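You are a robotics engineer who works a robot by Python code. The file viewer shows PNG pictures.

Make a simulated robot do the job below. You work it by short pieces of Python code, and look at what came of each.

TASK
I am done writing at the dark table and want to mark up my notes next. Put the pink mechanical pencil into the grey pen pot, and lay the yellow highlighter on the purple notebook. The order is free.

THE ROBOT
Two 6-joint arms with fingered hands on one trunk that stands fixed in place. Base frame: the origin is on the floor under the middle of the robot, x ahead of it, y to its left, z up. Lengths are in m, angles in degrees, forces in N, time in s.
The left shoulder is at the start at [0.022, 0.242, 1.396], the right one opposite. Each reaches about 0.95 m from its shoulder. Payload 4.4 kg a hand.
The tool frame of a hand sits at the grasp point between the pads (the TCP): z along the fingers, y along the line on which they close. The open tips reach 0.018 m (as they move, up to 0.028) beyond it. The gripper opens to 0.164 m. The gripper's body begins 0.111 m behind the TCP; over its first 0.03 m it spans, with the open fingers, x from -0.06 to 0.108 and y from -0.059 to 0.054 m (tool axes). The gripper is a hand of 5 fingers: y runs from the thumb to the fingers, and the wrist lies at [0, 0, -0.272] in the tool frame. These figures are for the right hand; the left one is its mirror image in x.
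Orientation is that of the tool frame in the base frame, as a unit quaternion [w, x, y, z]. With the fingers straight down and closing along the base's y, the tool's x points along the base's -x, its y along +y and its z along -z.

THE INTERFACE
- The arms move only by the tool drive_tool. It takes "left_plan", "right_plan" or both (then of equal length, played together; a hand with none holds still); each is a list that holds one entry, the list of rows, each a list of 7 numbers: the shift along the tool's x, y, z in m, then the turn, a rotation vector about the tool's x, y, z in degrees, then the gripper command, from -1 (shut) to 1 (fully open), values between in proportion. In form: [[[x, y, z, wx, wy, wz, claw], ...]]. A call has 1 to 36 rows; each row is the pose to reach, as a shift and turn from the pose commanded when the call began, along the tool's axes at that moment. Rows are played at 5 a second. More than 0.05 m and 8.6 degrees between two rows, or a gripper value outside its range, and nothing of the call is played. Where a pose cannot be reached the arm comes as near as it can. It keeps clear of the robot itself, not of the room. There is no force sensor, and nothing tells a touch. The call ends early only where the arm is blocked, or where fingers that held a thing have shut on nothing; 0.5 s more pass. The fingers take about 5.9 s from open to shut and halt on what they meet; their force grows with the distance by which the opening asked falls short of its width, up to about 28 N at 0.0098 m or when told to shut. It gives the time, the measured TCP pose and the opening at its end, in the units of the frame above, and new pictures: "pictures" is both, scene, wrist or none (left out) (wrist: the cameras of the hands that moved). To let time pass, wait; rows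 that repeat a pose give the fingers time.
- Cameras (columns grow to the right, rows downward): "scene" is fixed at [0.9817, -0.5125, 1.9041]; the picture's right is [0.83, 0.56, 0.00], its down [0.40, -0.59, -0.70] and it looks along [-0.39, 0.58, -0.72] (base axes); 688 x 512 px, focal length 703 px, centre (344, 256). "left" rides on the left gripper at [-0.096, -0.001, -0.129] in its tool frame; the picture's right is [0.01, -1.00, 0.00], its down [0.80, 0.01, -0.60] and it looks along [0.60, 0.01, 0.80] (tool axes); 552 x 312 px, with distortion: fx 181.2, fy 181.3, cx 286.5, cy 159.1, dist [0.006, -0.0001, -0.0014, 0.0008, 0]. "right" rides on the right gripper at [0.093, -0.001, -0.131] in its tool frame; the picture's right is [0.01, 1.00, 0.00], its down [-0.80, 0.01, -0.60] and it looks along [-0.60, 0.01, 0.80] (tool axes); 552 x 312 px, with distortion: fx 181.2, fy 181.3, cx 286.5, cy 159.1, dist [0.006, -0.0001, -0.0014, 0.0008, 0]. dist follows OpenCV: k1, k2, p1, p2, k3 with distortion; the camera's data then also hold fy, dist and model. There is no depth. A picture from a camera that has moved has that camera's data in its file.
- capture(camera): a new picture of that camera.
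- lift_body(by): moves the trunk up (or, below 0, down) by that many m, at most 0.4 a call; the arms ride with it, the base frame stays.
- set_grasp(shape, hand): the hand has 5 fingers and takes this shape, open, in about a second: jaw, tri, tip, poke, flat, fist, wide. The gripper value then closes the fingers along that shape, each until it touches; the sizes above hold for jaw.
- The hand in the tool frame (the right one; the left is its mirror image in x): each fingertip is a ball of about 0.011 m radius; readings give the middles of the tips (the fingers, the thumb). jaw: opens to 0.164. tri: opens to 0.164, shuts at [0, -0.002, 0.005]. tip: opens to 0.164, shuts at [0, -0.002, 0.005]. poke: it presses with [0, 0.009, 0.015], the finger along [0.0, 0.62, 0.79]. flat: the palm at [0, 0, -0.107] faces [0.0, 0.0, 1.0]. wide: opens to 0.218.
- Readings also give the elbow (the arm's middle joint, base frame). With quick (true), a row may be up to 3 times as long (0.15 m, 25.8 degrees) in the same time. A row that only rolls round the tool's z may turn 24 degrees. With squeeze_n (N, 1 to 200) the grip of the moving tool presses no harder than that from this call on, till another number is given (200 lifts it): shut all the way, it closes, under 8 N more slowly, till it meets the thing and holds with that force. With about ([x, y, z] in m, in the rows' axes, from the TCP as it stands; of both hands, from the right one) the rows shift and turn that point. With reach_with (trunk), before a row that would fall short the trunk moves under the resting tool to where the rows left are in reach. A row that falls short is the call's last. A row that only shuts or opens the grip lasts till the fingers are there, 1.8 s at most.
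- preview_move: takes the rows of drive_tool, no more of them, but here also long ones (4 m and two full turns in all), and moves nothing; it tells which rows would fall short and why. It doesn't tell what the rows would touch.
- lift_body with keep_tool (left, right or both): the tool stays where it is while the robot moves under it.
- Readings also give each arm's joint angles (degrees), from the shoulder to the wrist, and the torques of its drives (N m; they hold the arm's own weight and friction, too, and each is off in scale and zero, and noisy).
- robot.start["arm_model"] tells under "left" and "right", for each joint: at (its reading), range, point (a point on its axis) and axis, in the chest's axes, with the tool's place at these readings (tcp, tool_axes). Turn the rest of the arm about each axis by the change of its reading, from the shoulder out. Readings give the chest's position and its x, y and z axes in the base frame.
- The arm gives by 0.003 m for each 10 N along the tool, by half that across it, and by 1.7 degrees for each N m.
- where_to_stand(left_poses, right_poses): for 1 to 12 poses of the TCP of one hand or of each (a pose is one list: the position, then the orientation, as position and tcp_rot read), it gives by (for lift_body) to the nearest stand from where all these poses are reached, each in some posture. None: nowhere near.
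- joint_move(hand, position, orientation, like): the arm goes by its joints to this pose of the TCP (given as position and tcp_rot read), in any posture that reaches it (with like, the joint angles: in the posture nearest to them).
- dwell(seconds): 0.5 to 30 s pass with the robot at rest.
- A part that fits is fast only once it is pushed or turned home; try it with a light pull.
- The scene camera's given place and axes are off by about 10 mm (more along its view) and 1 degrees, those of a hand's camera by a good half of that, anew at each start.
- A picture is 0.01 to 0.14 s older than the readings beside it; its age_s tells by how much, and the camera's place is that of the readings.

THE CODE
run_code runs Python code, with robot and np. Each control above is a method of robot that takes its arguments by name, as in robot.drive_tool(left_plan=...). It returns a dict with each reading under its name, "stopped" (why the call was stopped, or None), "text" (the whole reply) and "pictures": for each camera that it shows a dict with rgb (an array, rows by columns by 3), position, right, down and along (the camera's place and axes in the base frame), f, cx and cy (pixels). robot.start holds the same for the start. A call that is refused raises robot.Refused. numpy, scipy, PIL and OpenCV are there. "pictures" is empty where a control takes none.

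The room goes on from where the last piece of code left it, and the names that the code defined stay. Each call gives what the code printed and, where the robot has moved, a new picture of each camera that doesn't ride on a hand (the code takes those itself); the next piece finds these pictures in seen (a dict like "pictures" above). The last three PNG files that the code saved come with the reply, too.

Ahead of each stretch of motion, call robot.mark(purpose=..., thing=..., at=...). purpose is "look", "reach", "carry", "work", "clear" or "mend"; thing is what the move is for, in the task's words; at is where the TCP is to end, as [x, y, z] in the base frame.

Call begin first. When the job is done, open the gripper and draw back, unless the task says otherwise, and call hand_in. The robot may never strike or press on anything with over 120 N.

Request:
begin()

```text
The code runs in /workdir/runs/start0.
time_s: 0.0
left_position: [0.3802, 0.4858, 1.0434]
left_tcp_rot: [-0.003, 0.001, 1.0, -0.001]
left_opening: 0.164
left_shape: jaw
left_fingertips: [[-0.0428, 0.0926, 0.0065], [-0.0141, 0.093, 0.0053], [0.0136, 0.093, 0.0057], [0.0428, 0.093, 0.0057], [0.0, -0.0972, 0.002]]
left_joint angles: [2.3, 70.2, 0.0, 111.9, -107.9, 99.1, -68.6]
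left_joint torques: [11.3, 17.09, 0.04, 3.06, -0.15, 0.15, 0.08]
left_elbow: [0.0615, 0.5742, 1.2789]
right_position: [0.6619, -0.2411, 0.96]
right_tcp_rot: [-0.001, 0.0, 1.0, 0.0]
right_opening: 0.164
right_shape: jaw
right_fingertips: [[0.0431, 0.0934, 0.0072], [0.014, 0.093, 0.0059], [-0.0142, 0.093, 0.0063], [-0.0432, 0.0926, 0.0073], [-0.0001, -0.0967, 0.004]]
right_joint angles: [51.0, 12.7, 0.0, 51.1, 14.6, -100.4, -83.6]
right_joint torques: [27.2, 8.93, -2.26, 8.11, 0.19, 0.2, 0.02]
right_elbow: [0.3308, -0.272, 1.2084]
trunk travel left (down, up): [-0.648, 0.094]
chest position: [0.0085, 0.0025, 1.3949]
chest axes: [[1.0, 0.0, -0.0079], [0.0, 1.0, -0.0024], [0.0079, 0.0024, 1.0]]
at 0 s; pictures: scene
```

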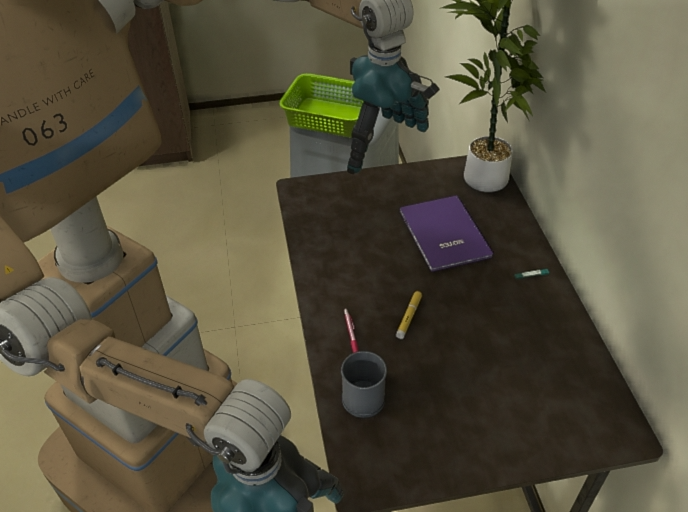

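```python
from PIL import Image
import cv2, json
print({k:(v if k not in('pictures','text') else None) for k,v in robot.start.items()})
pics={}
for c in ['scene','left','right']:
    r=robot.capture(camera=c)
    p=r['pictures'][c]; pics[c]=p
    print(c,{k:v for k,v in p.items() if k!='rgb'})
    im=Image.fromarray(p['rgb']); im.resize((im.width*2,im.height*2),Image.LANCZOS).save(c+'.png')
```

```text
{'stopped': None, 'text': None, 'time_s': 0.0, 'left_position': [0.3802, 0.4858, 1.0434], 'left_tcp_rot': [-0.003, 0.001, 1.0, -0.001], 'left_opening': 0.164, 'left_shape': 'jaw', 'left_fingertips': [[-0.0428, 0.0926, 0.0065], [-0.0141, 0.093, 0.0053], [0.0136, 0.093, 0.0057], [0.0428, 0.093, 0.0057], [0.0, -0.0972, 0.002]], 'left_joint angles': [2.3, 70.2, 0.0, 111.9, -107.9, 99.1, -68.6], 'left_joint torques': [11.3, 17.09, 0.04, 3.06, -0.15, 0.15, 0.08], 'left_elbow': [0.0615, 0.5742, 1.2789], 'right_position': [0.6619, -0.2411, 0.96], 'right_tcp_rot': [-0.001, 0.0, 1.0, 0.0], 'right_opening': 0.164, 'right_shape': 'jaw', 'right_fingertips': [[0.0431, 0.0934, 0.0072], [0.014, 0.093, 0.0059], [-0.0142, 0.093, 0.0063], [-0.0432, 0.0926, 0.0073], [-0.0001, -0.0967, 0.004]], 'right_joint angles': [51.0, 12.7, 0.0, 51.1, 14.6, -100.4, -83.6], 'right_joint torques': [27.2, 8.93, -2.26, 8.11, 0.19, 0.2, 0.02], 'right_elbow': [0.3308, -0.272, 1.2084], 'trunk travel left (down, up)': [-0.648, 0.094], 'chest position': [0.0085, 0.0025, 1.3949], 'chest axes': [[1.0, 0.0, -0.0079], [0.0, 1.0, -0.0024], [0.0079, 0.0024, 1.0]], 'pictures': None, 'arm_model': {'left': {'at': [2.29, 70.17, 0.0, 111.93, -107.85, 99.06, -68.57], 'range': [[-66.0, 170.0], [-23.0, 147.0], [0.0, 0.0], [2.0, 144.0], [-164.0, 164.0], [-115.0, 115.0], [-172.0, 172.0]], 'point': [[0.0116, 0.1671, 0.0015], [0.0124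, 0.2391, 0.0017], [0.0152, 0.3389, -0.034], [0.0524, 0.5716, -0.1158], [0.1604, 0.5605, -0.1076], [0.364, 0.48, -0.0706], [0.3646, 0.4802, -0.1256]], 'axis': [[0.0018, -0.9546, -0.2978], [0.999, -0.0119, 0.0441], [0.0, 0.0, 0.0], [0.0375, -0.3371, -0.9407], [-0.9169, 0.3626, -0.1665], [0.3666, 0.9303, 0.0071], [-0.0112, -0.0032, 0.9999]], 'slides': [False, False, False, False, False, False, False], 'tcp': [0.367, 0.4809, -0.3426], 'tool_axes': [[-0.9999, 0.0014, -0.0112], [0.0013, 1.0, 0.0032], [0.0112, 0.0032, -0.9999]]}, 'right': {'at': [50.97, 12.71, 0.0, 51.12, 14.59, -100.38, -83.65], 'range': [[-66.0, 170.0], [-23.0, 147.0], [0.0, 0.0], [2.0, 144.0], [-164.0, 164.0], [-115.0, 115.0], [-172.0, 172.0]], 'point': [[0.0116, -0.1737, 0.0007], [0.028, -0.2434, 0.0082], [0.1106, -0.255, -0.0574], [0.3225, -0.2751, -0.1875], [0.4309, -0.2707, -0.1966], [0.6474, -0.2466, -0.1538], [0.6481, -0.2464, -0.2088]], 'axis': [[-0.0018, -0.956, 0.2932], [-0.6252, -0.2278, -0.7465], [0.0, 0.0, 0.0], [0.0592, -0.9675, 0.2457], [0.9752, 0.1087, 0.1929], [0.1111, -0.9938, -0.0016], [0.0126, 0.003, -0.9999]], 'slides': [False, False, False, False, False, False, False], 'tcp': [0.6508, -0.2458, -0.4257], 'tool_axes': [[-0.9999, -0.0004, -0.0126], [-0.0004, 1.0, 0.003], [0.0126, 0.003, -0.9999]]}}}
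scene {'position': array([ 0.9817, -0.5125,  1.9041]), 'right': array([0.8269, 0.5623, 0.    ]), 'down': array([ 0.404 , -0.5941, -0.6955]), 'along': array([-0.3911,  0.5752, -0.7185]), 'f': 703.4, 'cx': 344.0, 'cy': 256.0, 'age_s': 0.076}
left {'position': array([0.4751, 0.4837, 1.1726]), 'right': array([-0.0151, -0.9999,  0.0027]), 'down': array([-0.7985,  0.0137,  0.6018]), 'along': array([-0.6019,  0.0068, -0.7986]), 'f': 181.2, 'cx': 286.5, 'cy': 159.1, 'fy': 181.3, 'dist': array([ 0.006 , -0.0001, -0.0014,  0.0008,  0.    ]), 'model': 'radial', 'age_s': 0.082}
right {'position': array([ 0.5694, -0.2421,  1.0898]), 'right': array([-0.0132,  0.9999, -0.0013]), 'down': array([0.8018, 0.0113, 0.5975]), 'along': array([ 0.5974,  0.0068, -0.8019]), 'f': 181.2, 'cx': 286.5, 'cy': 159.1, 'fy': 181.3, 'dist': array([ 0.006 , -0.0001, -0.0014,  0.0008,  0.    ]), 'model': 'radial', 'age_s': 0.084}
at 0 s; pictures: scene.png, left.png, right.png
```

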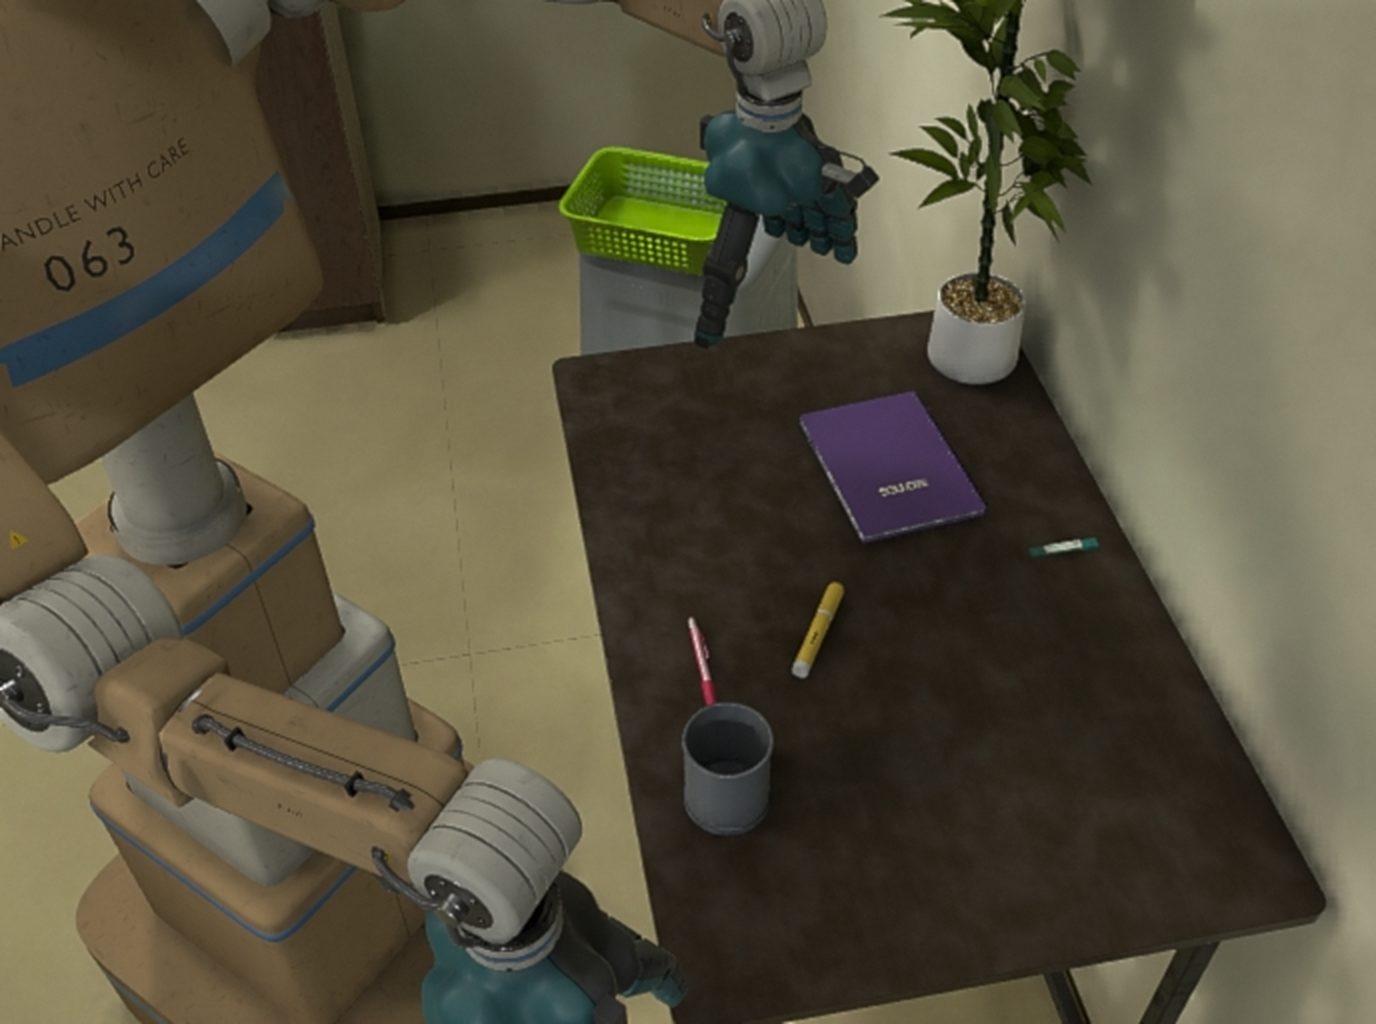

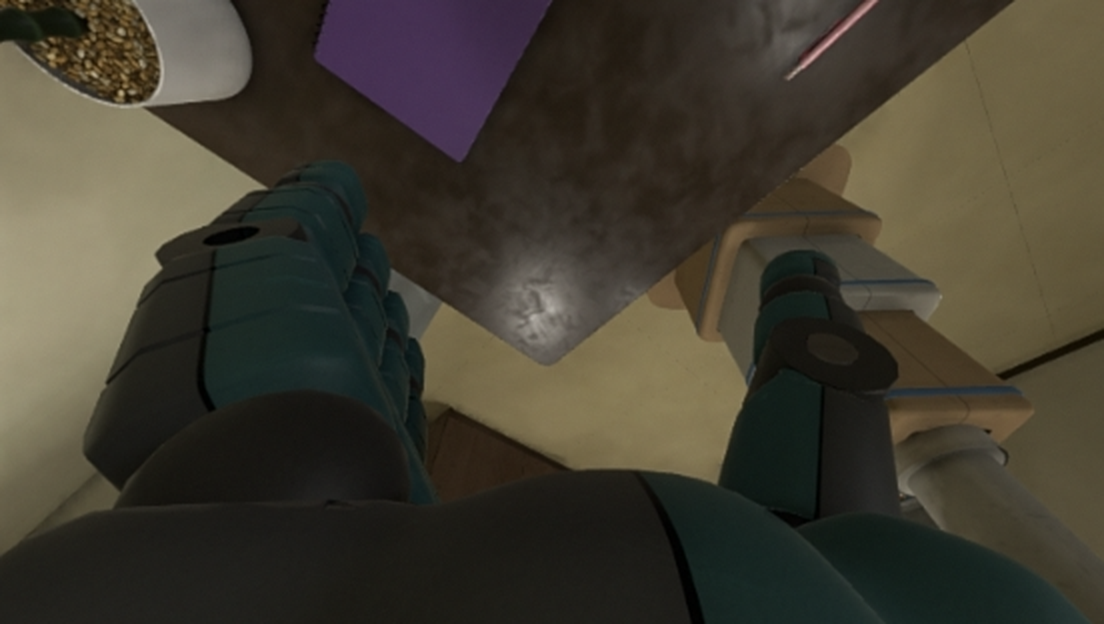

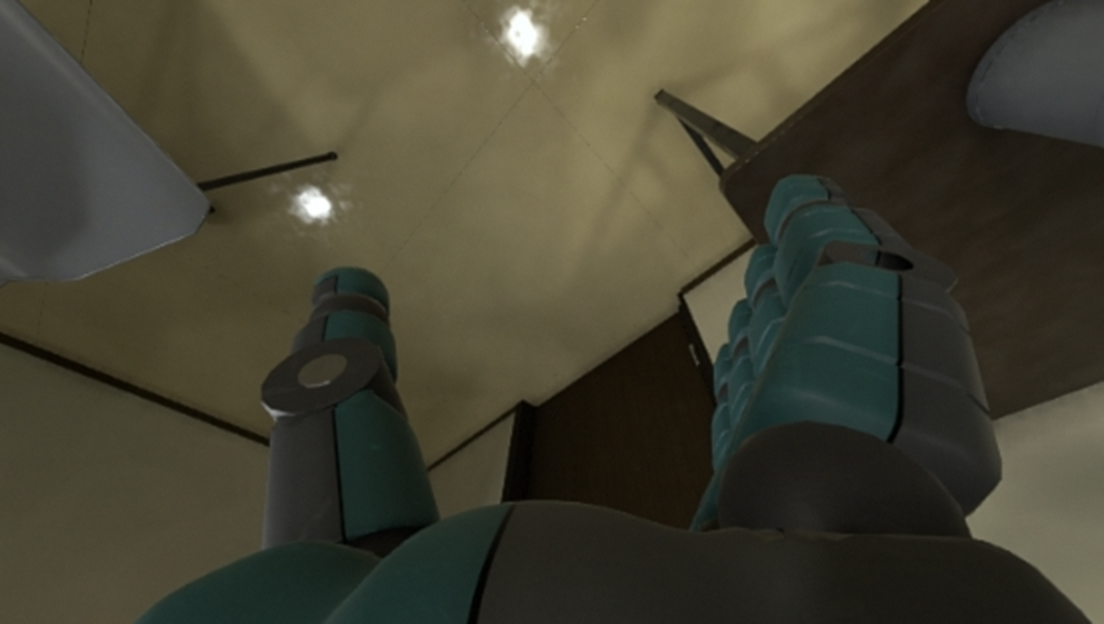

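```python
def avgcap(c,n=6):
    ps=[robot.capture(camera=c)['pictures'][c] for _ in range(n)]
    p=dict(ps[-1]); p['rgb']=np.mean([q['rgb'].astype(float) for q in ps],0).round().astype(np.uint8); return p
def crop(p,box,s,name,gain=1.0):
    a=np.clip(p['rgb'].astype(float)*gain,0,255).astype(np.uint8)
    im=Image.fromarray(a).crop(box); im=im.resize((im.width*s,im.height*s),Image.BICUBIC); im.save(name)
def ray(p,u,v):
    if 'dist' in p:
        K=np.array([[p['f'],0,p['cx']],[0,p['fy'],p['cy']],[0,0,1]])
        x,y=cv2.undistortPoints(np.array([[[u,v]]],float),K,np.array(p['dist']))[0,0]
    else: x,y=(u-p['cx'])/p['f'],(v-p['cy'])/p['f']
    d=p['along']+x*p['right']+y*p['down']; return np.array(p['position']),d/np.linalg.norm(d)
def onz(p,u,v,z):
    o,d=ray(p,u,v); return o+d*(z-o[2])/d[2]
def proj(p,X):
    X=np.atleast_2d(X)-p['position']
    c=np.stack([X@p['right'],X@p['down'],X@p['along']],1)
    if 'dist' in p:
        K=np.array([[p['f'],0,p['cx']],[0,p['fy'],p['cy']],[0,0,1]])
        return cv2.projectPoints(c,np.zeros(3),np.zeros(3),K,np.array(p['dist']))[0][:,0]
    return np.stack([p['cx']+p['f']*c[:,0]/c[:,2],p['cy']+p['f']*c[:,1]/c[:,2]],1)
def tri(*rs):
    A=np.zeros((3,3));b=np.zeros(3)
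    for o,d in rs:
        M=np.eye(3)-np.outer(d,d);A+=M;b+=M@o
    X=np.linalg.solve(A,b)
    return X,[np.linalg.norm(np.cross(X-o,d)) for o,d in rs]
S0=avgcap('scene');L0=avgcap('left');R0=avgcap('right')
crop(S0,(320,270,450,430),8,'a.png',1.4)
crop(S0,(380,140,560,290),7,'b.png',1.4)
crop(L0,(140,0,460,200),4,'c.png',1.6)
np.set_printoptions(precision=4,suppress=True)
for n,s,l in [('nb',(400.5,207.5),(230.5,80.5)),('nb2',(457,196.5),(157,29.5)),('pen',(345.5,309),(393,39.5)),('corner',(277,180.5),(273.5,183))]:
    print(n,tri(ray(S0,*s),ray(L0,*l)))
```

```text
nb (array([0.3836, 0.6016, 0.7735]), [np.float64(0.003746326194778635), np.float64(0.0037463261947785174)])
nb2 (array([0.4701, 0.7276, 0.7567]), [np.float64(0.005063499976029322), np.float64(0.005063499976029268)])
pen (array([0.4454, 0.2794, 0.7555]), [np.float64(0.0014810032786882073), np.float64(0.0014810032786883353)])
corner (array([0.0677, 0.5301, 0.7575]), [np.float64(2.4557859226017117e-05), np.float64(2.4557859225920928e-05)])
at 0 s; pictures: a.png, b.png, c.png
```

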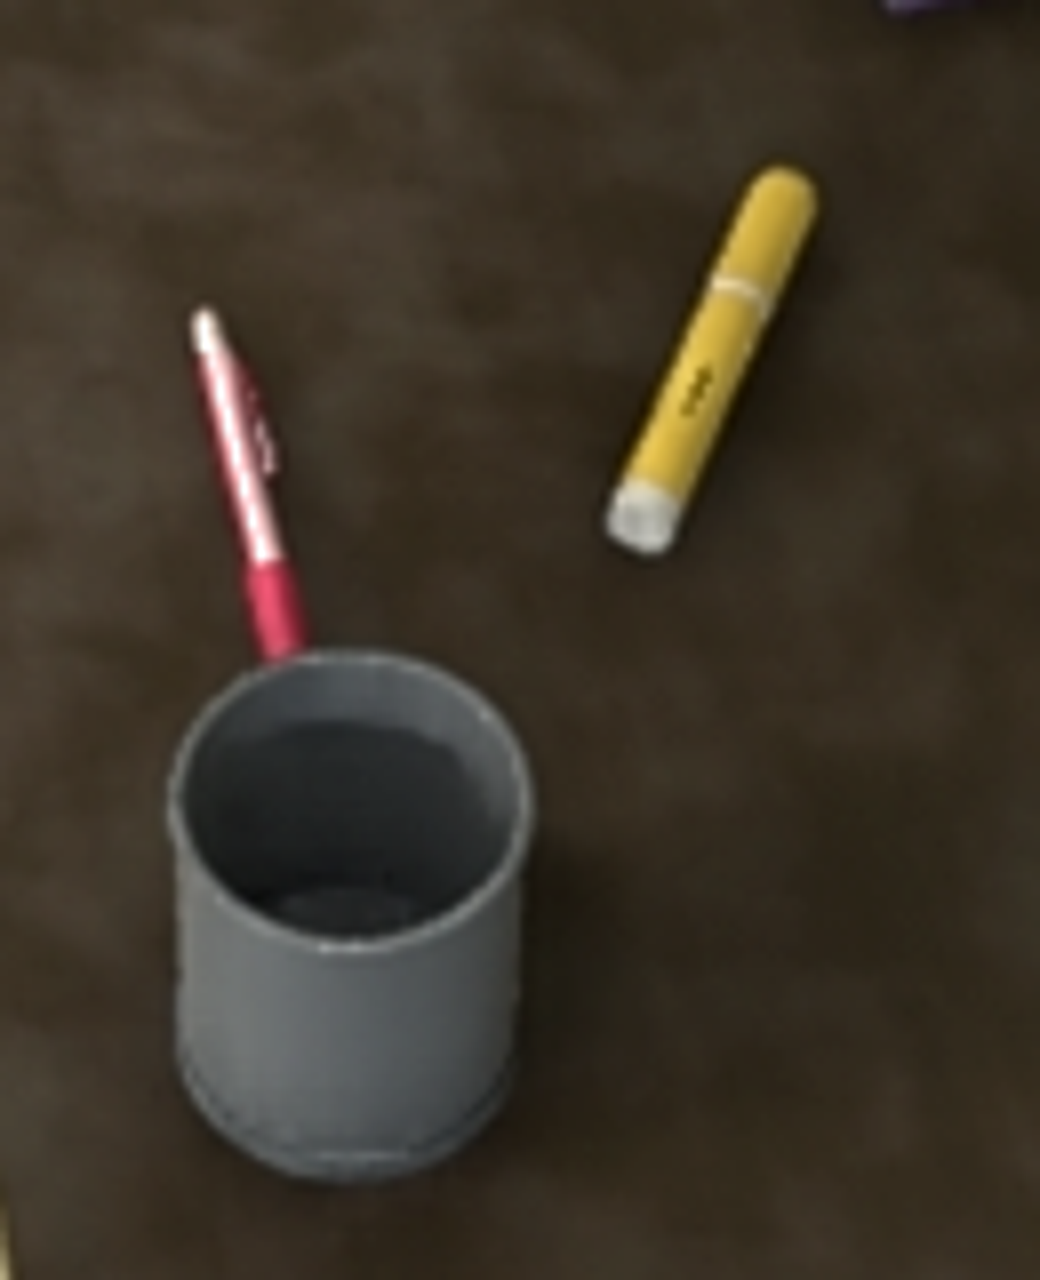

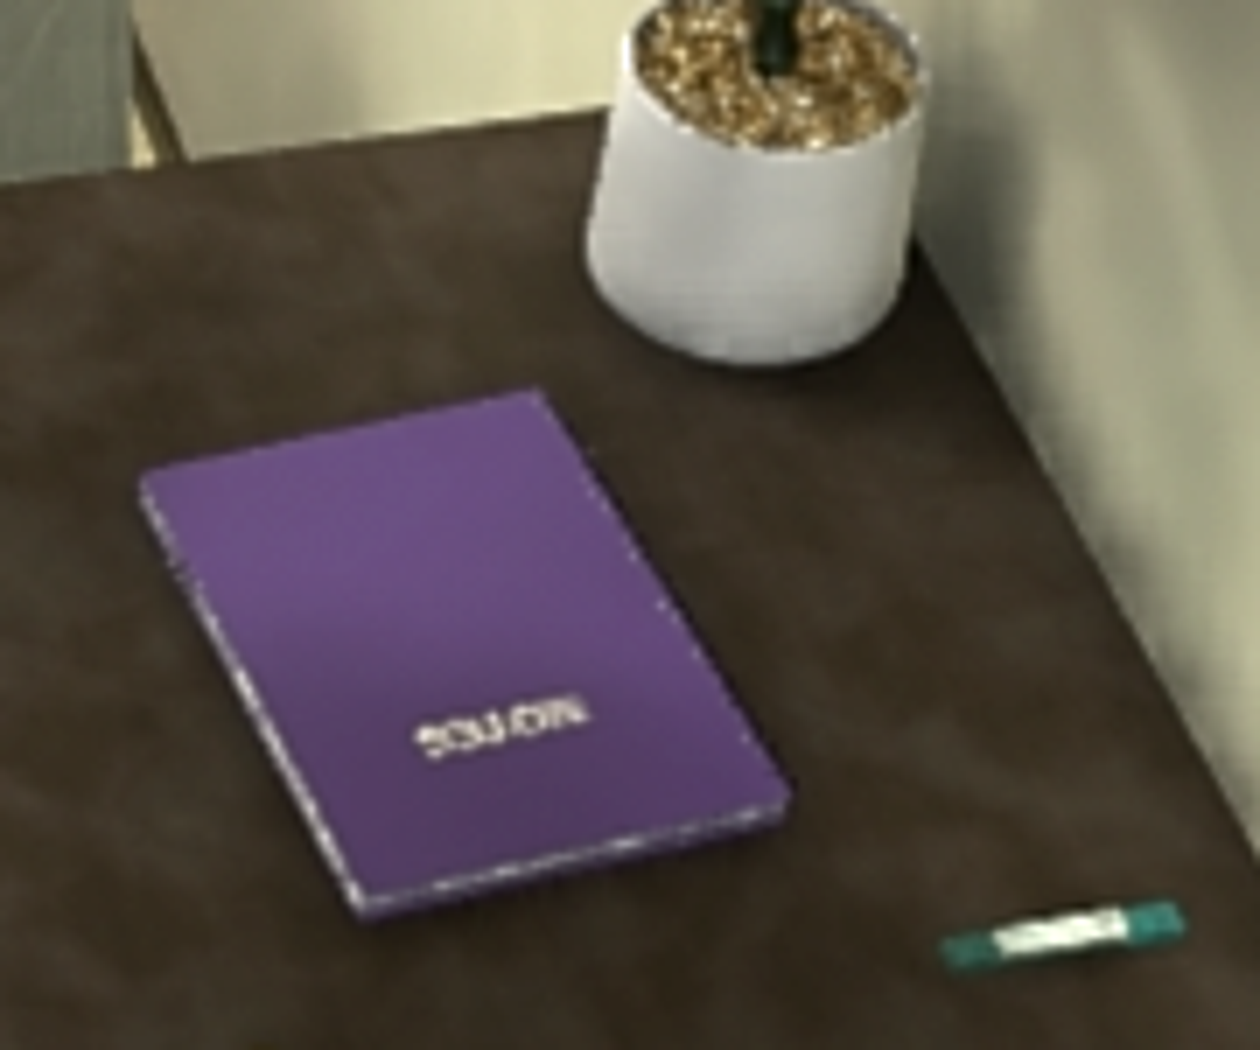

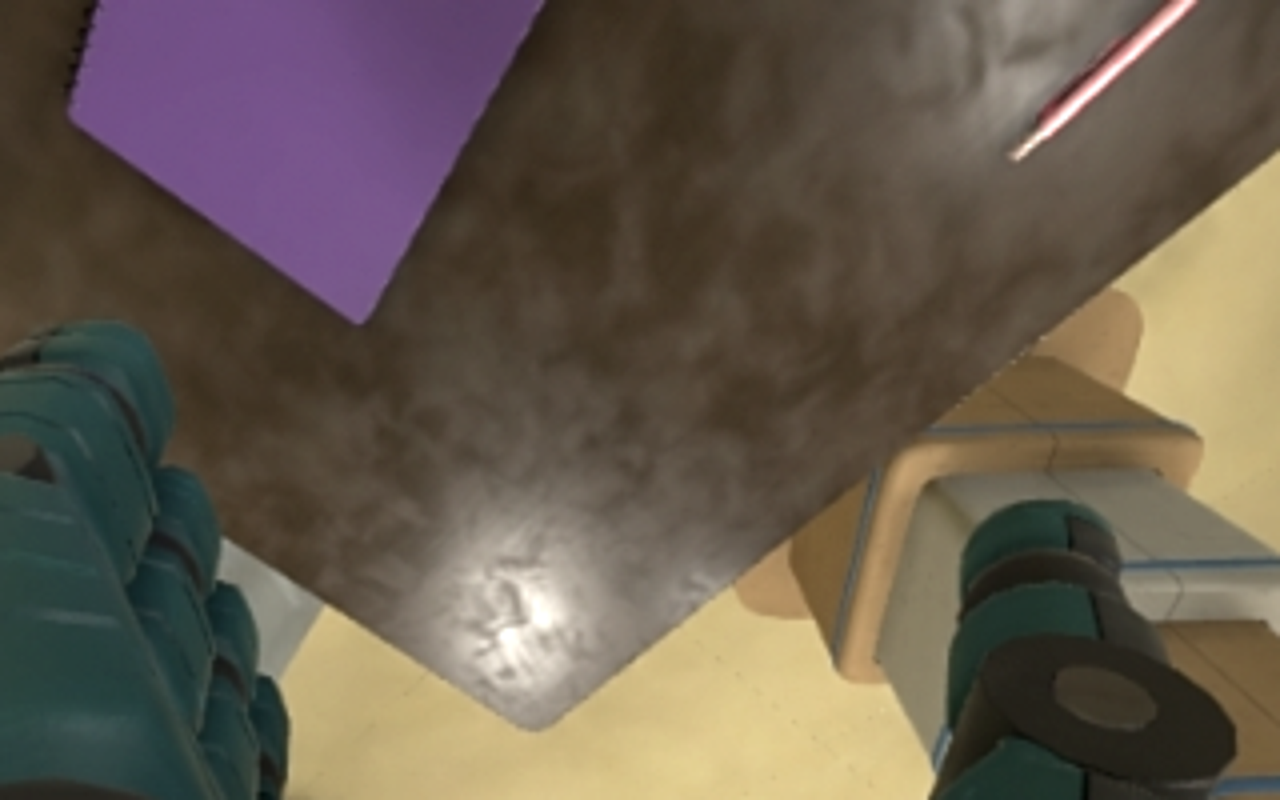

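```python
zt=0.752
def A(u,v): return (320+u/8-0.5,270+v/8-0.5)
def B(u,v): return (380+u/7-0.5,140+v/7-0.5)
print('pen end',onz(S0,*A(203,308),zt+.005),'grip start',onz(S0,*A(268,563),zt+.005),'vis',onz(S0,*A(286,655),zt+.005))
print('hl',onz(S0,*A(790,180),zt+.009),onz(S0,*A(640,527),zt+.009))
for c in [(140,475),(540,388),(793,795),(362,903)]: print('nb',onz(S0,*B(*c),zt+.012))
print('pot front bottom',onz(S0,*A(348,1182),zt))
for h in [.08,.09,.1,.11,.12]:
    pts=[onz(S0,*A(*c),zt+h) for c in [(350,650),(350,952),(170,800),(532,800)]]
    print(h,pts[1],np.mean(pts,0),np.linalg.norm(pts[0]-pts[1]),np.linalg.norm(pts[2]-pts[3]))
for c in [(277,180),(662,452),(336,510),(515,180)]: print('table',onz(S0,*c,zt))
print('plant',onz(S0,487,178,zt),'green',onz(S0,532,273,zt))
print('table corner R',tri(ray(S0,662,453),ray(R0,361,90)))
print(robot.start['text'])
```

```text
pen end [0.445  0.2801 0.757 ] grip start [0.506  0.2197 0.757 ] vis [0.5257 0.1983 0.757 ]
hl [0.5525 0.4033 0.761 ] [0.5797 0.28   0.761 ]
nb [0.38  0.611 0.764]
nb [0.4728 0.7293 0.764 ]
nb [0.6346 0.5973 0.764 ]
nb [0.5427 0.4771 0.764 ]
pot front bottom [0.6193 0.0835 0.752 ]
0.08 [0.6127 0.0916 0.832 ] [0.5902 0.1263 0.832 ] 0.08340507000011944 0.08301988596986354
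0.09 [0.6162 0.086  0.842 ] [0.5939 0.1204 0.842 ] 0.08262711020159219 0.08224551897079764
0.1 [0.6196 0.0803 0.852 ] [0.5975 0.1144 0.852 ] 0.08184915040306483 0.08147115197173162
0.11 [0.6231 0.0747 0.862 ] [0.6012 0.1084 0.862 ] 0.08107119060453732 0.08069678497266555
0.12 [0.6265 0.0691 0.872 ] [0.6048 0.1025 0.872 ] 0.08029323080601006 0.07992241797359957
table [0.0621 0.5366 0.752 ]
table [1.1021 0.3259 0.752 ]
table [ 0.6792 -0.0916  0.752 ]
table [0.5631 0.8773 0.752 ]
plant [0.5007 0.8444 0.752 ] green [0.7305 0.6017 0.752 ]
table corner R (array([ 0.8487, -0.038 ,  0.9809]), [np.float64(0.27057750815868364), np.float64(0.27057750815868375)])
time_s: 0.0
left_position: [0.3802, 0.4858, 1.0434]
left_tcp_rot: [-0.003, 0.001, 1.0, -0.001]
left_opening: 0.164
left_shape: jaw
left_fingertips: [[-0.0428, 0.0926, 0.0065], [-0.0141, 0.093, 0.0053], [0.0136, 0.093, 0.0057], [0.0428, 0.093, 0.0057], [0.0, -0.0972, 0.002]]
left_joint angles: [2.3, 70.2, 0.0, 111.9, -107.9, 99.1, -68.6]
left_joint torques: [11.3, 17.09, 0.04, 3.06, -0.15, 0.15, 0.08]
left_elbow: [0.0615, 0.5742, 1.2789]
right_position: [0.6619, -0.2411, 0.96]
right_tcp_rot: [-0.001, 0.0, 1.0, 0.0]
right_opening: 0.164
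right_shape: jaw
right_fingertips: [[0.0431, 0.0934, 0.0072], [0.014, 0.093, 0.0059], [-0.0142, 0.093, 0.0063], [-0.0432, 0.0926, 0.0073], [-0.0001, -0.0967, 0.004]]
right_joint angles: [51.0, 12.7, 0.0, 51.1, 14.6, -100.4, -83.6]
right_joint torques: [27.2, 8.93, -2.26, 8.11, 0.19, 0.2, 0.02]
right_elbow: [0.3308, -0.272, 1.2084]
trunk travel left (down, up): [-0.648, 0.094]
chest position: [0.0085, 0.0025, 1.3949]
chest axes: [[1.0, 0.0, -0.0079], [0.0, 1.0, -0.0024], [0.0079, 0.0024, 1.0]]
at 0 s; pictures: none, as the robot has not moved
```

```python
from scipy.spatial.transform import Rotation as Rot, Slerp
from scipy.interpolate import CubicSpline, PchipInterpolator
def q2R(q): return Rot.from_quat([q[1],q[2],q[3],q[0]])
def R2q(R):
    x,y,z,w=R.as_quat(); return [float(w),float(x),float(y),float(z)]
def frame(x,z):
    z=np.array(z,float);z/=np.linalg.norm(z);x=np.array(x,float);x-=z*(x@z);x/=np.linalg.norm(x)
    return Rot.from_matrix(np.stack([x,np.cross(z,x),z],1))
def gv(op): return float(np.clip(op/0.164*2-1,-1,1))
last=dict(robot.start)
cmd={h:(np.array(last[h+'_position']),q2R(last[h+'_tcp_rot'])) for h in('left','right')}
def rows_from(h,poses,grips):
    p0,R0_=cmd[h]; rows=[]
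    if np.isscalar(grips): grips=[grips]*len(poses)
    for (p,R),g in zip(poses,grips):
        rows.append([float(v) for v in list(R0_.inv().apply(p-p0))+list((R0_.inv()*R).as_rotvec(degrees=True))+[g]])
    return rows
def steps(h,poses):
    P=[cmd[h]]+list(poses)
    return max(np.linalg.norm(a[0]-b[0]) for a,b in zip(P,P[1:])),max(np.degrees((a[1].inv()*b[1]).magnitude()) for a,b in zip(P,P[1:]))
def ease(n,a=0.3):
    t=np.linspace(0,1,2001); v=np.minimum(1,np.minimum(t,1-t)/a); s=np.cumsum(v); s=(s-s[0])/(s[-1]-s[0])
    return np.interp(np.arange(1,n+1)/n,t,s)
def bez(pts,s):
    pts=[np.array(p,float) for p in pts]
    while len(pts)>1: pts=[a*(1-s)+b*s for a,b in zip(pts,pts[1:])]
    return pts[0]
def path(h,ctrl,R1,n,rwin=(0,1)):
    p0,R0_=cmd[h]; sl=Slerp([0,1],Rot.concatenate([R0_,R1]))
    return [(bez([p0]+list(ctrl),s),sl(np.clip((s-rwin[0])/(rwin[1]-rwin[0]),0,1))) for s in ease(n)]
log=[]
def show(r,h):
    print('t',r['time_s'],'stopped',r['stopped'])
    for k in('position','tcp_rot','opening','fingertips','joint angles','joint torques','elbow'): print(' ',k,r.get(h+'_'+k))
    print('  cmd',cmd[h][0],np.round(R2q(cmd[h][1]),3),'chest',r.get('chest position'))
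def go(h,poses,grips,**kw):
    global last
    r=robot.drive_tool(**{h+'_plan':[rows_from(h,poses,grips)]},**kw)
    cmd[h]=poses[-1]; last=r; log.append((h,r)); show(r,h); return r
def prev(h,poses,grips,**kw):
    print('steps',steps(h,poses)); r=robot.preview_move(**{h+'_plan':[rows_from(h,poses,grips)]},**kw); print(r['text'])
hlc=np.array([0.566,0.342]); hld=np.array([-0.215,0.977,0])
Rh=frame(hld,[0,0,-1])
P1=path('left',[[0.54,0.362,1.02],[*hlc,0.865]],Rh,18)
prev('left',P1,gv(0.06))
print(robot.where_to_stand(left_poses=[[*hlc,0.77]+R2q(Rh),[0.51,0.595,0.785]+R2q(Rh)],right_poses=[[0.48,0.245,0.77]+R2q(frame([-.7,.71,0],[0,0,-1])),[0.597,0.115,0.89]+R2q(frame([0,0,1],[0.3,1,-.15]))])['text'])
```

```text
steps (np.float64(0.027002859855211395), np.float64(6.148837140162254))
left hand would fall short: row 7, 8 (row 7: joint 5 at its end (1 is at the shoulder); short by 0.01 m and 2.0 degrees; another posture of the arm reaches the last pose; with reach_with the robot looks for a place from which the rows are in reach)
left fingertips at the last pose, as now bent (base frame): [[0.664, 0.319, 0.862], [0.658, 0.348, 0.862], [0.652, 0.375, 0.862], [0.646, 0.403, 0.862], [0.469, 0.32, 0.865]]
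by: None
at 0 s; pictures: scene
```

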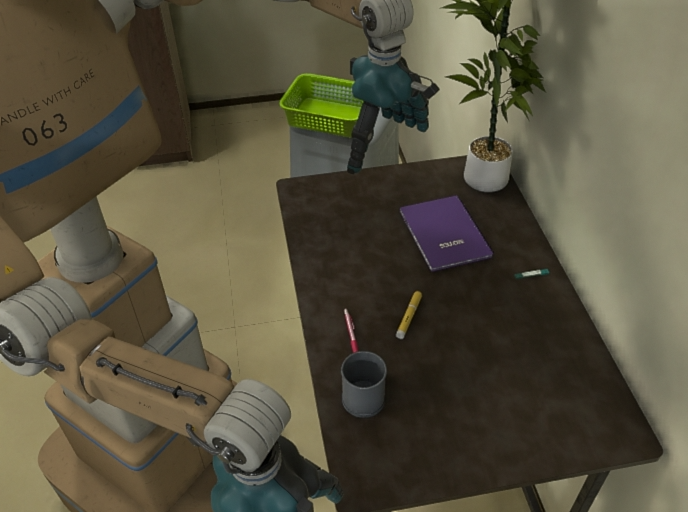

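```python
from scipy.optimize import least_squares
AM=robot.start['arm_model']
ch0=np.array(robot.start['chest position']); CA=np.array(robot.start['chest axes']).T
def fk(h,q,dz=0,full=False):
    m=AM[h]; R=np.eye(3); t=np.zeros(3); pts=[]
    for i in range(7):
        a=np.array(m['axis'][i]); p=np.array(m['point'][i]); pts.append(R@p+t)
        if np.linalg.norm(a)<.5: continue
        Ri=cv2.Rodrigues(a/np.linalg.norm(a)*np.radians(q[i]-m['at'][i]))[0]
        t=t+R@(p-Ri@p); R=R@Ri
    P=CA@(R@np.array(m['tcp'])+t)+ch0+[0,0,dz]; Q=CA@R@np.array(m['tool_axes']).T
    if full: return P,Q,[CA@p+ch0+[0,0,dz] for p in pts]
    return P,Q
idx=[0,1,3,4,5,6]
def ik(h,p,R,q0,dz=0,lim=False):
    Rm=R.as_matrix(); rg=np.array(AM[h]['range'])[idx]
    def f(x):
        q=np.zeros(7);q[idx]=x;P,Q=fk(h,q,dz)
        return np.r_[(P-p)*3,Rot.from_matrix(Q@Rm.T).as_rotvec()]
    x0=np.array(q0,float)[idx]
    s=least_squares(f,np.clip(x0,rg[:,0]+.01,rg[:,1]-.01),bounds=(rg[:,0],rg[:,1]),x_scale=50) if lim else least_squares(f,x0,method='lm')
    q=np.zeros(7);q[idx]=s.x; return q,np.linalg.norm(s.fun)
def allik(h,p,R,dz=0,n=30):
    rng=np.random.default_rng(0); rg=np.array(AM[h]['range']); out=[]
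    for _ in range(n):
        q,e=ik(h,np.array(p),R,rng.uniform(rg[:,0],rg[:,1]),dz)
        q=(q+180)%360-180
        if e<1e-4 and q[3]>0 and -66<q[0]<170 and -60<q[1]<147 and not any(np.abs(q-o).max()<1 for o in out): out.append(q)
    return [(np.round(q).astype(int).tolist(),bool(np.all((q>=rg[:,0])&(q<=rg[:,1])))) for q in out]
for h in('left','right'): print(fk(h,robot.start[h+'_joint angles'])[0],robot.start[h+'_position'])
def trace(h,poses,q0,dz=0,every=1):
    q=np.array(q0)
    for i,(p,R) in enumerate(poses):
        q,e=ik(h,p,R,q,dz)
        if i%every==0 or i==len(poses)-1: print(i,p,np.round(q),round(e,4))
    return q
trace('left',P1,robot.start['left_joint angles'],every=2)
D=[0,0,-1]
for dz in(0,-0.15):
  print('dz',dz)
  for n,h,p,R in [('hl','left',[*hlc,.77],Rh),('hl2','left',[*hlc,.77],frame(-hld,D)),('nb','left',[.51,.595,.785],Rh),
    ('penR','right',[.48,.245,.77],frame([-.7,.71,0],D)),('penL','left',[.48,.245,.77],frame([.7,-.71,0],D)),('penL2','left',[.48,.245,.77],frame([-.7,.71,0],D)),
    ('potL','left',[.597,.115,.89],frame([0,0,-1],[.7,-.7,-.15])),('potL2','left',[.597,.115,.89],frame([0,0,1],[.7,-.7,-.15])),('potR','right',[.597,.115,.89],frame([0,0,1],[.3,1,-.15]))]:
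    print(n,allik(h,p,R,dz))
```

```text
[0.3728 0.4832 1.0484] [0.3802, 0.4858, 1.0434]
[ 0.656  -0.2441  0.9648] [0.6619, -0.2411, 0.96]
0 [0.3826 0.484  1.043 ] [   5.   67.    0.  109. -110.  102.  -71.] 0.0
2 [0.4008 0.4698 1.0397] [   9.   60.    0.  108. -116.  107.  -76.] 0.0
4 [0.4345 0.4437 1.0303] [  16.   50.    0.  104. -125.  114.  -88.] 0.0
6 [0.4738 0.4133 1.0121] [  21.   40.    0.   98. -136.  117. -104.] 0.0
8 [0.5066 0.3879 0.987 ] [  25.   33.    0.   91. -145.  115. -120.] 0.0
10 [0.5327 0.3677 0.9554] [  28.   27.    0.   84. -152.  111. -135.] 0.0
12 [0.552  0.3528 0.9174] [  29.   23.    0.   76. -157.  105. -150.] 0.0
14 [0.562  0.3451 0.8849] [  30.   20.    0.   70. -160.  100. -161.] 0.0
16 [0.5656 0.3423 0.8673] [  31.   19.    0.   66. -161.   97. -166.] 0.0
17 [0.566 0.342 0.865] [  31.   19.    0.   66. -161.   97. -166.] 0.0
dz 0
hl [([33, 16, 0, 46, -163, 79, -170], True), ([33, 16, 0, 46, 17, -79, 10], True)]
hl2 [([33, 16, 0, 46, -163, 79, 10], True), ([33, 16, 0, 46, 17, -79, -170], True)]
nb []
penR []
penL [([17, 5, 0, 75, -175, 91, 48], False), ([17, 5, 0, 75, 5, -91, -132], True)]
penL2 [([17, 5, 0, 75, 5, -91, 48], True), ([17, 5, 0, 75, -175, 91, -132], False)]
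potL [([8, 9, 0, 65, -77, 46, 165], True), ([8, 9, 0, 65, 103, -46, -15], True)]
potL2 [([8, 9, 0, 65, -77, 46, -15], True), ([8, 9, 0, 65, 103, -46, 165], True)]
potR []
dz -0.15
hl [([32, 22, 0, 73, -158, 105, -164], True), ([32, 22, 0, 73, 22, -105, 16], True)]
hl2 [([32, 22, 0, 73, -158, 105, 16], True), ([32, 22, 0, 73, 22, -105, -164], True)]
nb [([28, 48, 0, 57, 43, -94, -3], True), ([28, 48, 0, 57, -137, 94, 177], False)]
penR []
penL [([20, 8, 0, 97, 9, -116, -128], False), ([20, 8, 0, 97, -171, 116, 52], False)]
penL2 [([20, 8, 0, 97, 9, -116, 52], False), ([20, 8, 0, 97, -171, 116, -128], False)]
potL [([5, 12, 0, 96, -100, 46, -157], True), ([5, 12, 0, 96, 80, -46, 23], True)]
potL2 [([5, 12, 0, 96, 80, -46, -157], True), ([5, 12, 0, 96, -100, 46, 23], True)]
potR [([25, -5, 0, 70, 76, -65, 8], True), ([25, -5, 0, 70, -104, 65, -172], False)]
at 0 s; pictures: none, as the robot has not moved
```

```python
ch0=ch0+np.array([0.007,0.003,-0.005])
def tl(R,a,b=0): return R*Rot.from_euler('x',-a,degrees=True)*Rot.from_euler('y',b,degrees=True)  # a>0 raises the finger side
qa=[30,18,0,60,-160,90,10]
pd_=np.array([.70,-.714,0])
for dz in(0,-.05,-.08):
    print('dz',dz)
    for n,p,R in [('hl hover',[*hlc,.86],tl(frame(-hld,D),4)),('hl',[*hlc,.775],tl(frame(-hld,D),4)),('nb',[.505,.597,.785],tl(frame([.6,-.8,0],D),4)),
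        ('pen7',[.48,.245,.772],tl(frame(pd_,D),7)),('pen10',[.48,.245,.772],tl(frame(pd_,D),10)),('pen10 hov',[.48,.245,.83],tl(frame(pd_,D),10))]:
        q,e=ik('left',np.array(p),R,qa,dz); print(n,np.round(q),round(e,4),R.as_matrix()[:,1])
    for yaw in(-70,-45,-20,0,20):
        for pit in (10,20):
            z=[np.cos(np.radians(yaw)),np.sin(np.radians(yaw)),-np.tan(np.radians(pit))]
            q,e=ik('left',np.array([.597,.115,.89]),frame(D,z),[8,9,0,75,-90,46,150],dz); print('  pot',yaw,pit,np.round(q),round(e,4))
```

```text
dz 0
hl hover [  33.   19.    0.   62. -160.   99.   13.] 0.0 [-0.9743 -0.2144  0.0698]
hl [  36.   17.    0.   43. -162.   83.    9.] 0.0 [-0.9743 -0.2144  0.0698]
nb [  43.   38.    0.   10. -144.   68.    3.] 0.021 [-0.7981 -0.5985  0.0698]
pen7 [  19.    8.    0.   72. -167.   95.   48.] 0.0 [-0.7088 -0.6949  0.1219]
pen10 [  21.    9.    0.   69. -163.   96.   48.] 0.0 [-0.7032 -0.6894  0.1736]
pen10 hov [  21.   10.    0.   79. -161.  106.   50.] 0.0 [-0.7032 -0.6894  0.1736]
  pot -70 10 [ 27.  16.   0.  37. -76.  74. 156.] 0.0
  pot -70 20 [ 23.  16.   0.  53. -90.  70. 172.] 0.0
  pot -45 10 [  6.   8.   0.  70. -82.  45. 170.] 0.0
  pot -45 20 [   6.    8.    0.   79. -104.   46.  192.] 0.0
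  pot -20 10 [ -4.  -6.   0.  81. -91.  20. 171.] 0.0
  pot -20 20 [  -4.   -7.    0.   89. -136.   26.  214.] 0.0
  pot 0 10 [  -6.  -19.    0.   80. -185.   -6.  256.] 0.0
  pot 0 20 [ -7. -21.   0.  88. 165.  12. -96.] 0.0
  pot 20 10 [  -1.  -26.    0.   69. -133.  -30.  202.] 0.0
  pot 20 20 [  -2.  -29.    0.   78. -100.  -25.  167.] 0.0
dz -0.05
hl hover [  34.   21.    0.   69. -158.  107.   15.] 0.0 [-0.9743 -0.2144  0.0698]
hl [  33.   18.    0.   56. -161.   93.   12.] 0.0 [-0.9743 -0.2144  0.0698]
nb [  34.   41.    0.   33. -142.   82.   11.] 0.0 [-0.7981 -0.5985  0.0698]
pen7 [  19.    9.    0.   81. -165.  104.   50.] 0.0 [-0.7088 -0.6949  0.1219]
pen10 [  21.   10.    0.   78. -162.  104.   50.] 0.0 [-0.7032 -0.6894  0.1736]
pen10 hov [  22.   12.    0.   86. -159.  113.   53.] 0.0 [-0.7032 -0.6894  0.1736]
  pot -70 10 [ 22.  17.   0.  55. -79.  72. 169.] 0.0
  pot -70 20 [ 20.  17.   0.  65. -93.  71. 183.] 0.0
  pot -45 10 [  4.   9.   0.  81. -90.  45. 183.] 0.0
  pot -45 20 [   5.    9.    0.   89. -111.   49.  203.] 0.0
  pot -20 10 [  -6.   -7.    0.   92. -114.   23.  194.] 0.0
  pot -20 20 [  -5.   -9.    0.   99. -147.   33.  225.] 0.0
  pot 0 10 [  -9.  -22.    0.   91. -322.   -3.  389.] 0.0
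  pot 0 20 [  -8.  -25.    0.   97.  171.   19. -107.] 0.0
  pot 20 10 [  -5.  -31.    0.   80. -128.  -24.  190.] 0.0
  pot 20 20 [ -5. -35.   0.  88. -89. -23. 149.] 0.0
dz -0.08
hl hover [  35.   22.    0.   73. -156.  111.   17.] 0.0 [-0.9743 -0.2144  0.0698]
hl [  33.   19.    0.   61. -160.   98.   13.] 0.0 [-0.9743 -0.2144  0.0698]
nb [  32.   43.    0.   42. -140.   87.   14.] 0.0 [-0.7981 -0.5985  0.0698]
pen7 [  20.    9.    0.   85. -164.  109.   51.] 0.0 [-0.7088 -0.6949  0.1219]
pen10 [  21.   11.    0.   83. -161.  109.   52.] 0.0 [-0.7032 -0.6894  0.1736]
pen10 hov [  23.   13.    0.   90. -157.  118.   55.] 0.0 [-0.7032 -0.6894  0.1736]
  pot -70 10 [ 20.  18.   0.  62. -80.  72. 176.] 0.0
  pot -70 20 [ 20.  18.   0.  71. -93.  72. 188.] 0.0
  pot -45 10 [  4.  10.   0.  87. -95.  45. 191.] 0.0
  pot -45 20 [   5.   10.    0.   94. -115.   51.  210.] 0.0
  pot -20 10 [  -7.   -8.    0.   98. -125.   26.  205.] 0.0
  pot -20 20 [  -5.  -10.    0.  104. -151.   37.  229.] 0.0
  pot 0 10 [ -10.  -25.    0.   96. -340.   -8.  405.] 0.0
  pot 0 20 [  -9.  -28.    0.  102. -188.   24.  249.] 0.0
  pot 20 10 [  -7.  -35.    0.   86. -124.  -20.  182.] 0.0
  pot 20 20 [ -6. -38.   0.  93. -82. -23. 138.] 0.0
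at 0 s; pictures: none, as the robot has not moved
```

```python
dz=-.05
for yaw in(-70,-60,-50,-40):
    for pit in (0,5):
        z=[np.cos(np.radians(yaw)),np.sin(np.radians(yaw)),-np.tan(np.radians(pit))]
        print('pot',yaw,pit,[np.round(ik('left',np.array([.597,.115,zz]),frame(D,z),[8,9,0,75,-90,46,150],dz)[0]) for zz in(.885,.98)])
Rh=tl(frame(-hld,D),4)
sv=cmd['left']; cmd['left']=(sv[0]+[0,0,dz],sv[1])
P1=path('left',[[0.47,0.42,0.90],[*hlc,0.86]],Rh,18)
print(steps('left',P1)); trace('left',P1,robot.start['left_joint angles'],dz,2)
cmd['left']=sv
P1b=path('left',[[0.47,0.42,0.93],[*hlc,0.86]],Rh,18)
prev('left',P1b,gv(.06))
```

```text
pot -70 0 [array([ 28.,  16.,   0.,  36., -66.,  79., 153.]), array([ 20.,  19.,   0.,  65., -70.,  72., 175.])]
pot -70 5 [array([ 24.,  16.,   0.,  46., -72.,  75., 161.]), array([ 19.,  20.,   0.,  70., -76.,  71., 181.])]
pot -60 0 [array([ 17.,  14.,   0.,  54., -66.,  66., 159.]), array([ 12.,  17.,   0.,  77., -73.,  60., 179.])]
pot -60 5 [array([ 15.,  14.,   0.,  61., -73.,  63., 167.]), array([ 12.,  17.,   0.,  81., -80.,  60., 186.])]
pot -50 0 [array([  9.,  11.,   0.,  65., -67.,  54., 160.]), array([  6.,  13.,   0.,  86., -79.,  49., 182.])]
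pot -50 5 [array([  8.,  11.,   0.,  71., -76.,  51., 170.]), array([  6.,  13.,   0.,  90., -88.,  49., 192.])]
pot -40 0 [array([  3.,   6.,   0.,  73., -68.,  43., 160.]), array([  1.,   7.,   0.,  93., -87.,  40., 186.])]
pot -40 5 [array([  2.,   6.,   0.,  79., -81.,  40., 172.]), array([  1.,   8.,   0.,  97., -99.,  41., 198.])]
(np.float64(0.021996220018340548), np.float64(8.140717610106032))
0 [0.3815 0.4848 0.992 ] [   3.   69.    0.  111. -109.  101.  -68.] 0.0
2 [0.3921 0.477  0.9812] [   6.   63.    0.  110. -113.  104.  -63.] 0.0
4 [0.4135 0.4612 0.9608] [  10.   54.    0.  107. -122.  110.  -54.] 0.0
6 [0.4423 0.4394 0.9358] [  15.   44.    0.  101. -133.  114.  -42.] 0.0
8 [0.4716 0.4169 0.9133] [  19.   36.    0.   95. -141.  114.  -30.] 0.0
10 [0.5013 0.3938 0.8935] [  23.   30.    0.   88. -148.  113.  -16.] 0.0
12 [0.531  0.3702 0.8765] [  28.   26.    0.   80. -154.  111.   -2.] 0.0
14 [0.5534 0.3522 0.8655] [  32.   23.    0.   73. -157.  108.    9.] 0.0
16 [0.5646 0.3431 0.8606] [  33.   21.    0.   70. -158.  107.   14.] 0.0
17 [0.566 0.342 0.86 ] [  34.   21.    0.   69. -158.  107.   15.] 0.0
steps (np.float64(0.0242244080603678), np.float64(8.140717610106032))
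every row is in reach
left fingertips at the last pose, as now bent (base frame): [[0.464, 0.363, 0.863], [0.47, 0.335, 0.863], [0.476, 0.307, 0.863], [0.482, 0.279, 0.863], [0.658, 0.362, 0.854]]
at 0 s; pictures: scene
```

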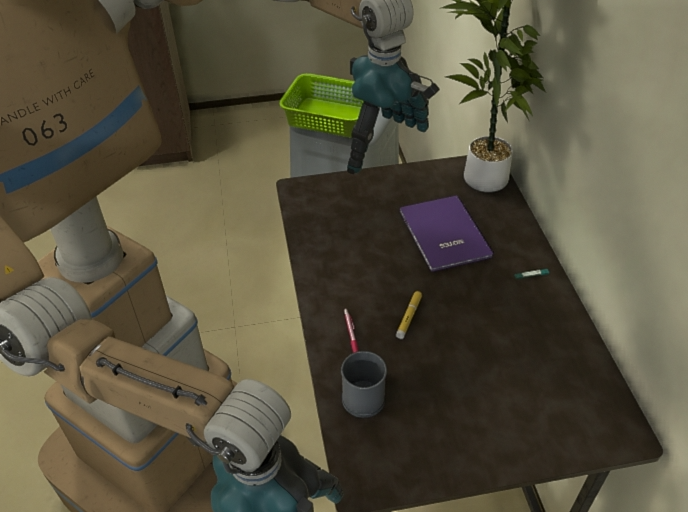

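```python
robot.mark(purpose='reach',thing='yellow highlighter',at=[0.566,0.342,0.775])
r=robot.set_grasp(shape='tri',hand='left'); show(r,'left')
r=robot.lift_body(by=-0.045); print(r['text']); last=r
for h in cmd: cmd[h]=(np.array(r[h+'_position']),q2R(r[h+'_tcp_rot']))
views=[dict(L=L0,S=S0,r=robot.start)]
def snap(n=4):
    v=dict(L=avgcap('left',n),S=avgcap('scene',n),r=last); views.append(v); return v
v=snap(); crop(v['L'],(0,0,552,312),2,'l.png',1.4)
P1=path('left',[[0.47,0.42,0.895],[*hlc,0.855]],Rh,18)
prev('left',P1,gv(.06))
```

```text
t 0.9 stopped None
  position [0.3802, 0.4857, 1.0437]
  tcp_rot [-0.004, 0.001, 1.0, -0.002]
  opening 0.164
  fingertips [[-0.0428, 0.0926, 0.0065], [-0.0141, 0.093, 0.0053], [0.0136, 0.093, 0.0057], [0.0428, 0.093, 0.0057], [0.0, -0.0972, 0.002]]
  joint angles [2.4, 70.0, 0.0, 111.8, -107.9, 99.3, -68.6]
  joint torques [11.03, 17.08, -0.01, 3.08, -0.12, 0.12, 0.02]
  elbow [0.0611, 0.5749, 1.2761]
  cmd [0.3802 0.4858 1.0434] [-0.003  0.001  1.    -0.001] chest [0.0085, 0.0024, 1.3949]
time_s: 2.1
left_position: [0.3801, 0.486, 0.9998]
left_tcp_rot: [-0.003, 0.001, 1.0, -0.001]
left_opening: 0.164
left_shape: tri
left_fingertips: [[-0.0428, 0.0926, 0.0065], [-0.0141, 0.093, 0.0053], [0.0136, 0.093, 0.0057], [0.0428, 0.093, 0.0057], [0.0, -0.0972, 0.002]]
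left_joint angles: [2.3, 70.5, 0.0, 112.0, -107.5, 98.9, -68.5]
left_joint torques: [11.39, 16.47, 0.03, 2.58, -0.22, 0.19, 0.01]
left_elbow: [0.06, 0.578, 1.2322]
right_position: [0.6611, -0.2417, 0.9155]
right_tcp_rot: [-0.001, 0.0, 1.0, -0.001]
right_opening: 0.164
right_shape: jaw
right_fingertips: [[0.0431, 0.0934, 0.0072], [0.014, 0.093, 0.0059], [-0.0142, 0.093, 0.0063], [-0.0432, 0.0926, 0.0073], [-0.0001, -0.0967, 0.004]]
right_joint angles: [51.1, 12.8, 0.0, 51.4, 14.6, -100.7, -83.6]
right_joint torques: [27.51, 7.24, -0.92, 7.66, 0.12, 0.14, -0.01]
right_elbow: [0.3305, -0.2717, 1.1603]
trunk travel left (down, up): [-0.603, 0.139]
chest position: [0.0094, 0.0033, 1.3487]
chest axes: [[0.9999, 0.0, -0.0102], [0.0, 1.0, -0.0022], [0.0102, 0.0022, 0.9999]]
steps (np.float64(0.022780224092885566), np.float64(8.140717610106032))
every row is in reach
left fingertips at the last pose, as now bent (base frame): [[0.464, 0.363, 0.857], [0.47, 0.335, 0.857], [0.476, 0.307, 0.857], [0.482, 0.279, 0.857], [0.658, 0.362, 0.847]]
at 2 s; pictures: scene, l.png
```

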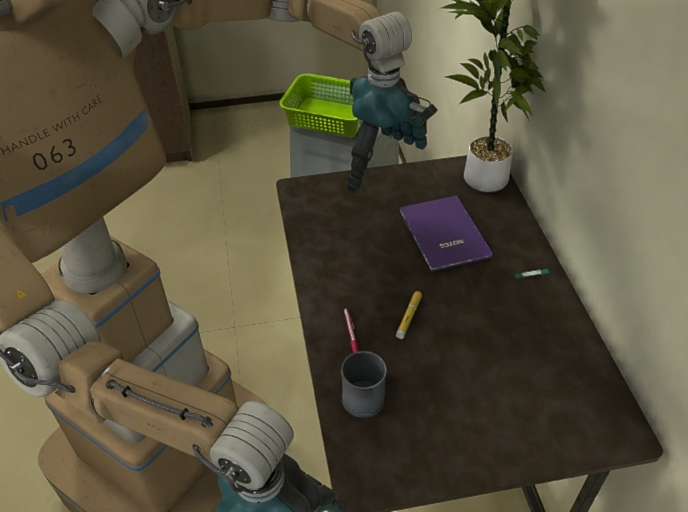

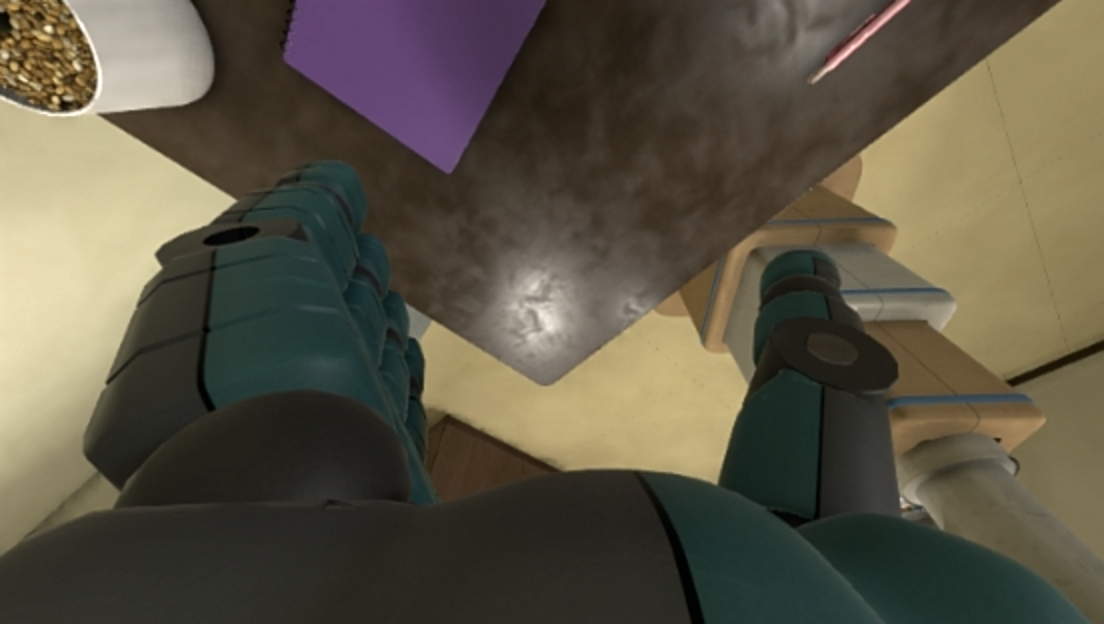

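```python
dz=-.045
r=go('left',P1,[gv(o) for o in np.linspace(.164,.06,19)[1:]])
v=snap(); crop(v['L'],(0,0,552,312),3,'l.png',1.3); crop(v['S'],(280,180,520,430),5,'s.png',1.4)
```

```text
t 6.7 stopped None
  position [0.5649, 0.3415, 0.857]
  tcp_rot [0.027, 0.78, -0.625, -0.021]
  opening 0.0595
  fingertips [[-0.0431, 0.0416, 0.0071], [-0.0145, 0.0411, 0.0071], [0.0132, 0.0412, 0.0065], [0.0434, 0.0413, 0.0072], [-0.0004, -0.0447, 0.0033]]
  joint angles [32.8, 21.2, 0.0, 69.9, -158.0, 105.6, 15.2]
  joint torques [21.93, 8.63, -0.06, 8.27, 0.18, 0.35, 0.06]
  elbow [0.2486, 0.3488, 1.0899]
  cmd [0.566 0.342 0.855] [-0.027 -0.779  0.626  0.022] chest [0.0115, 0.0015, 1.3498]
at 7 s; pictures: scene, l.png, s.png
```

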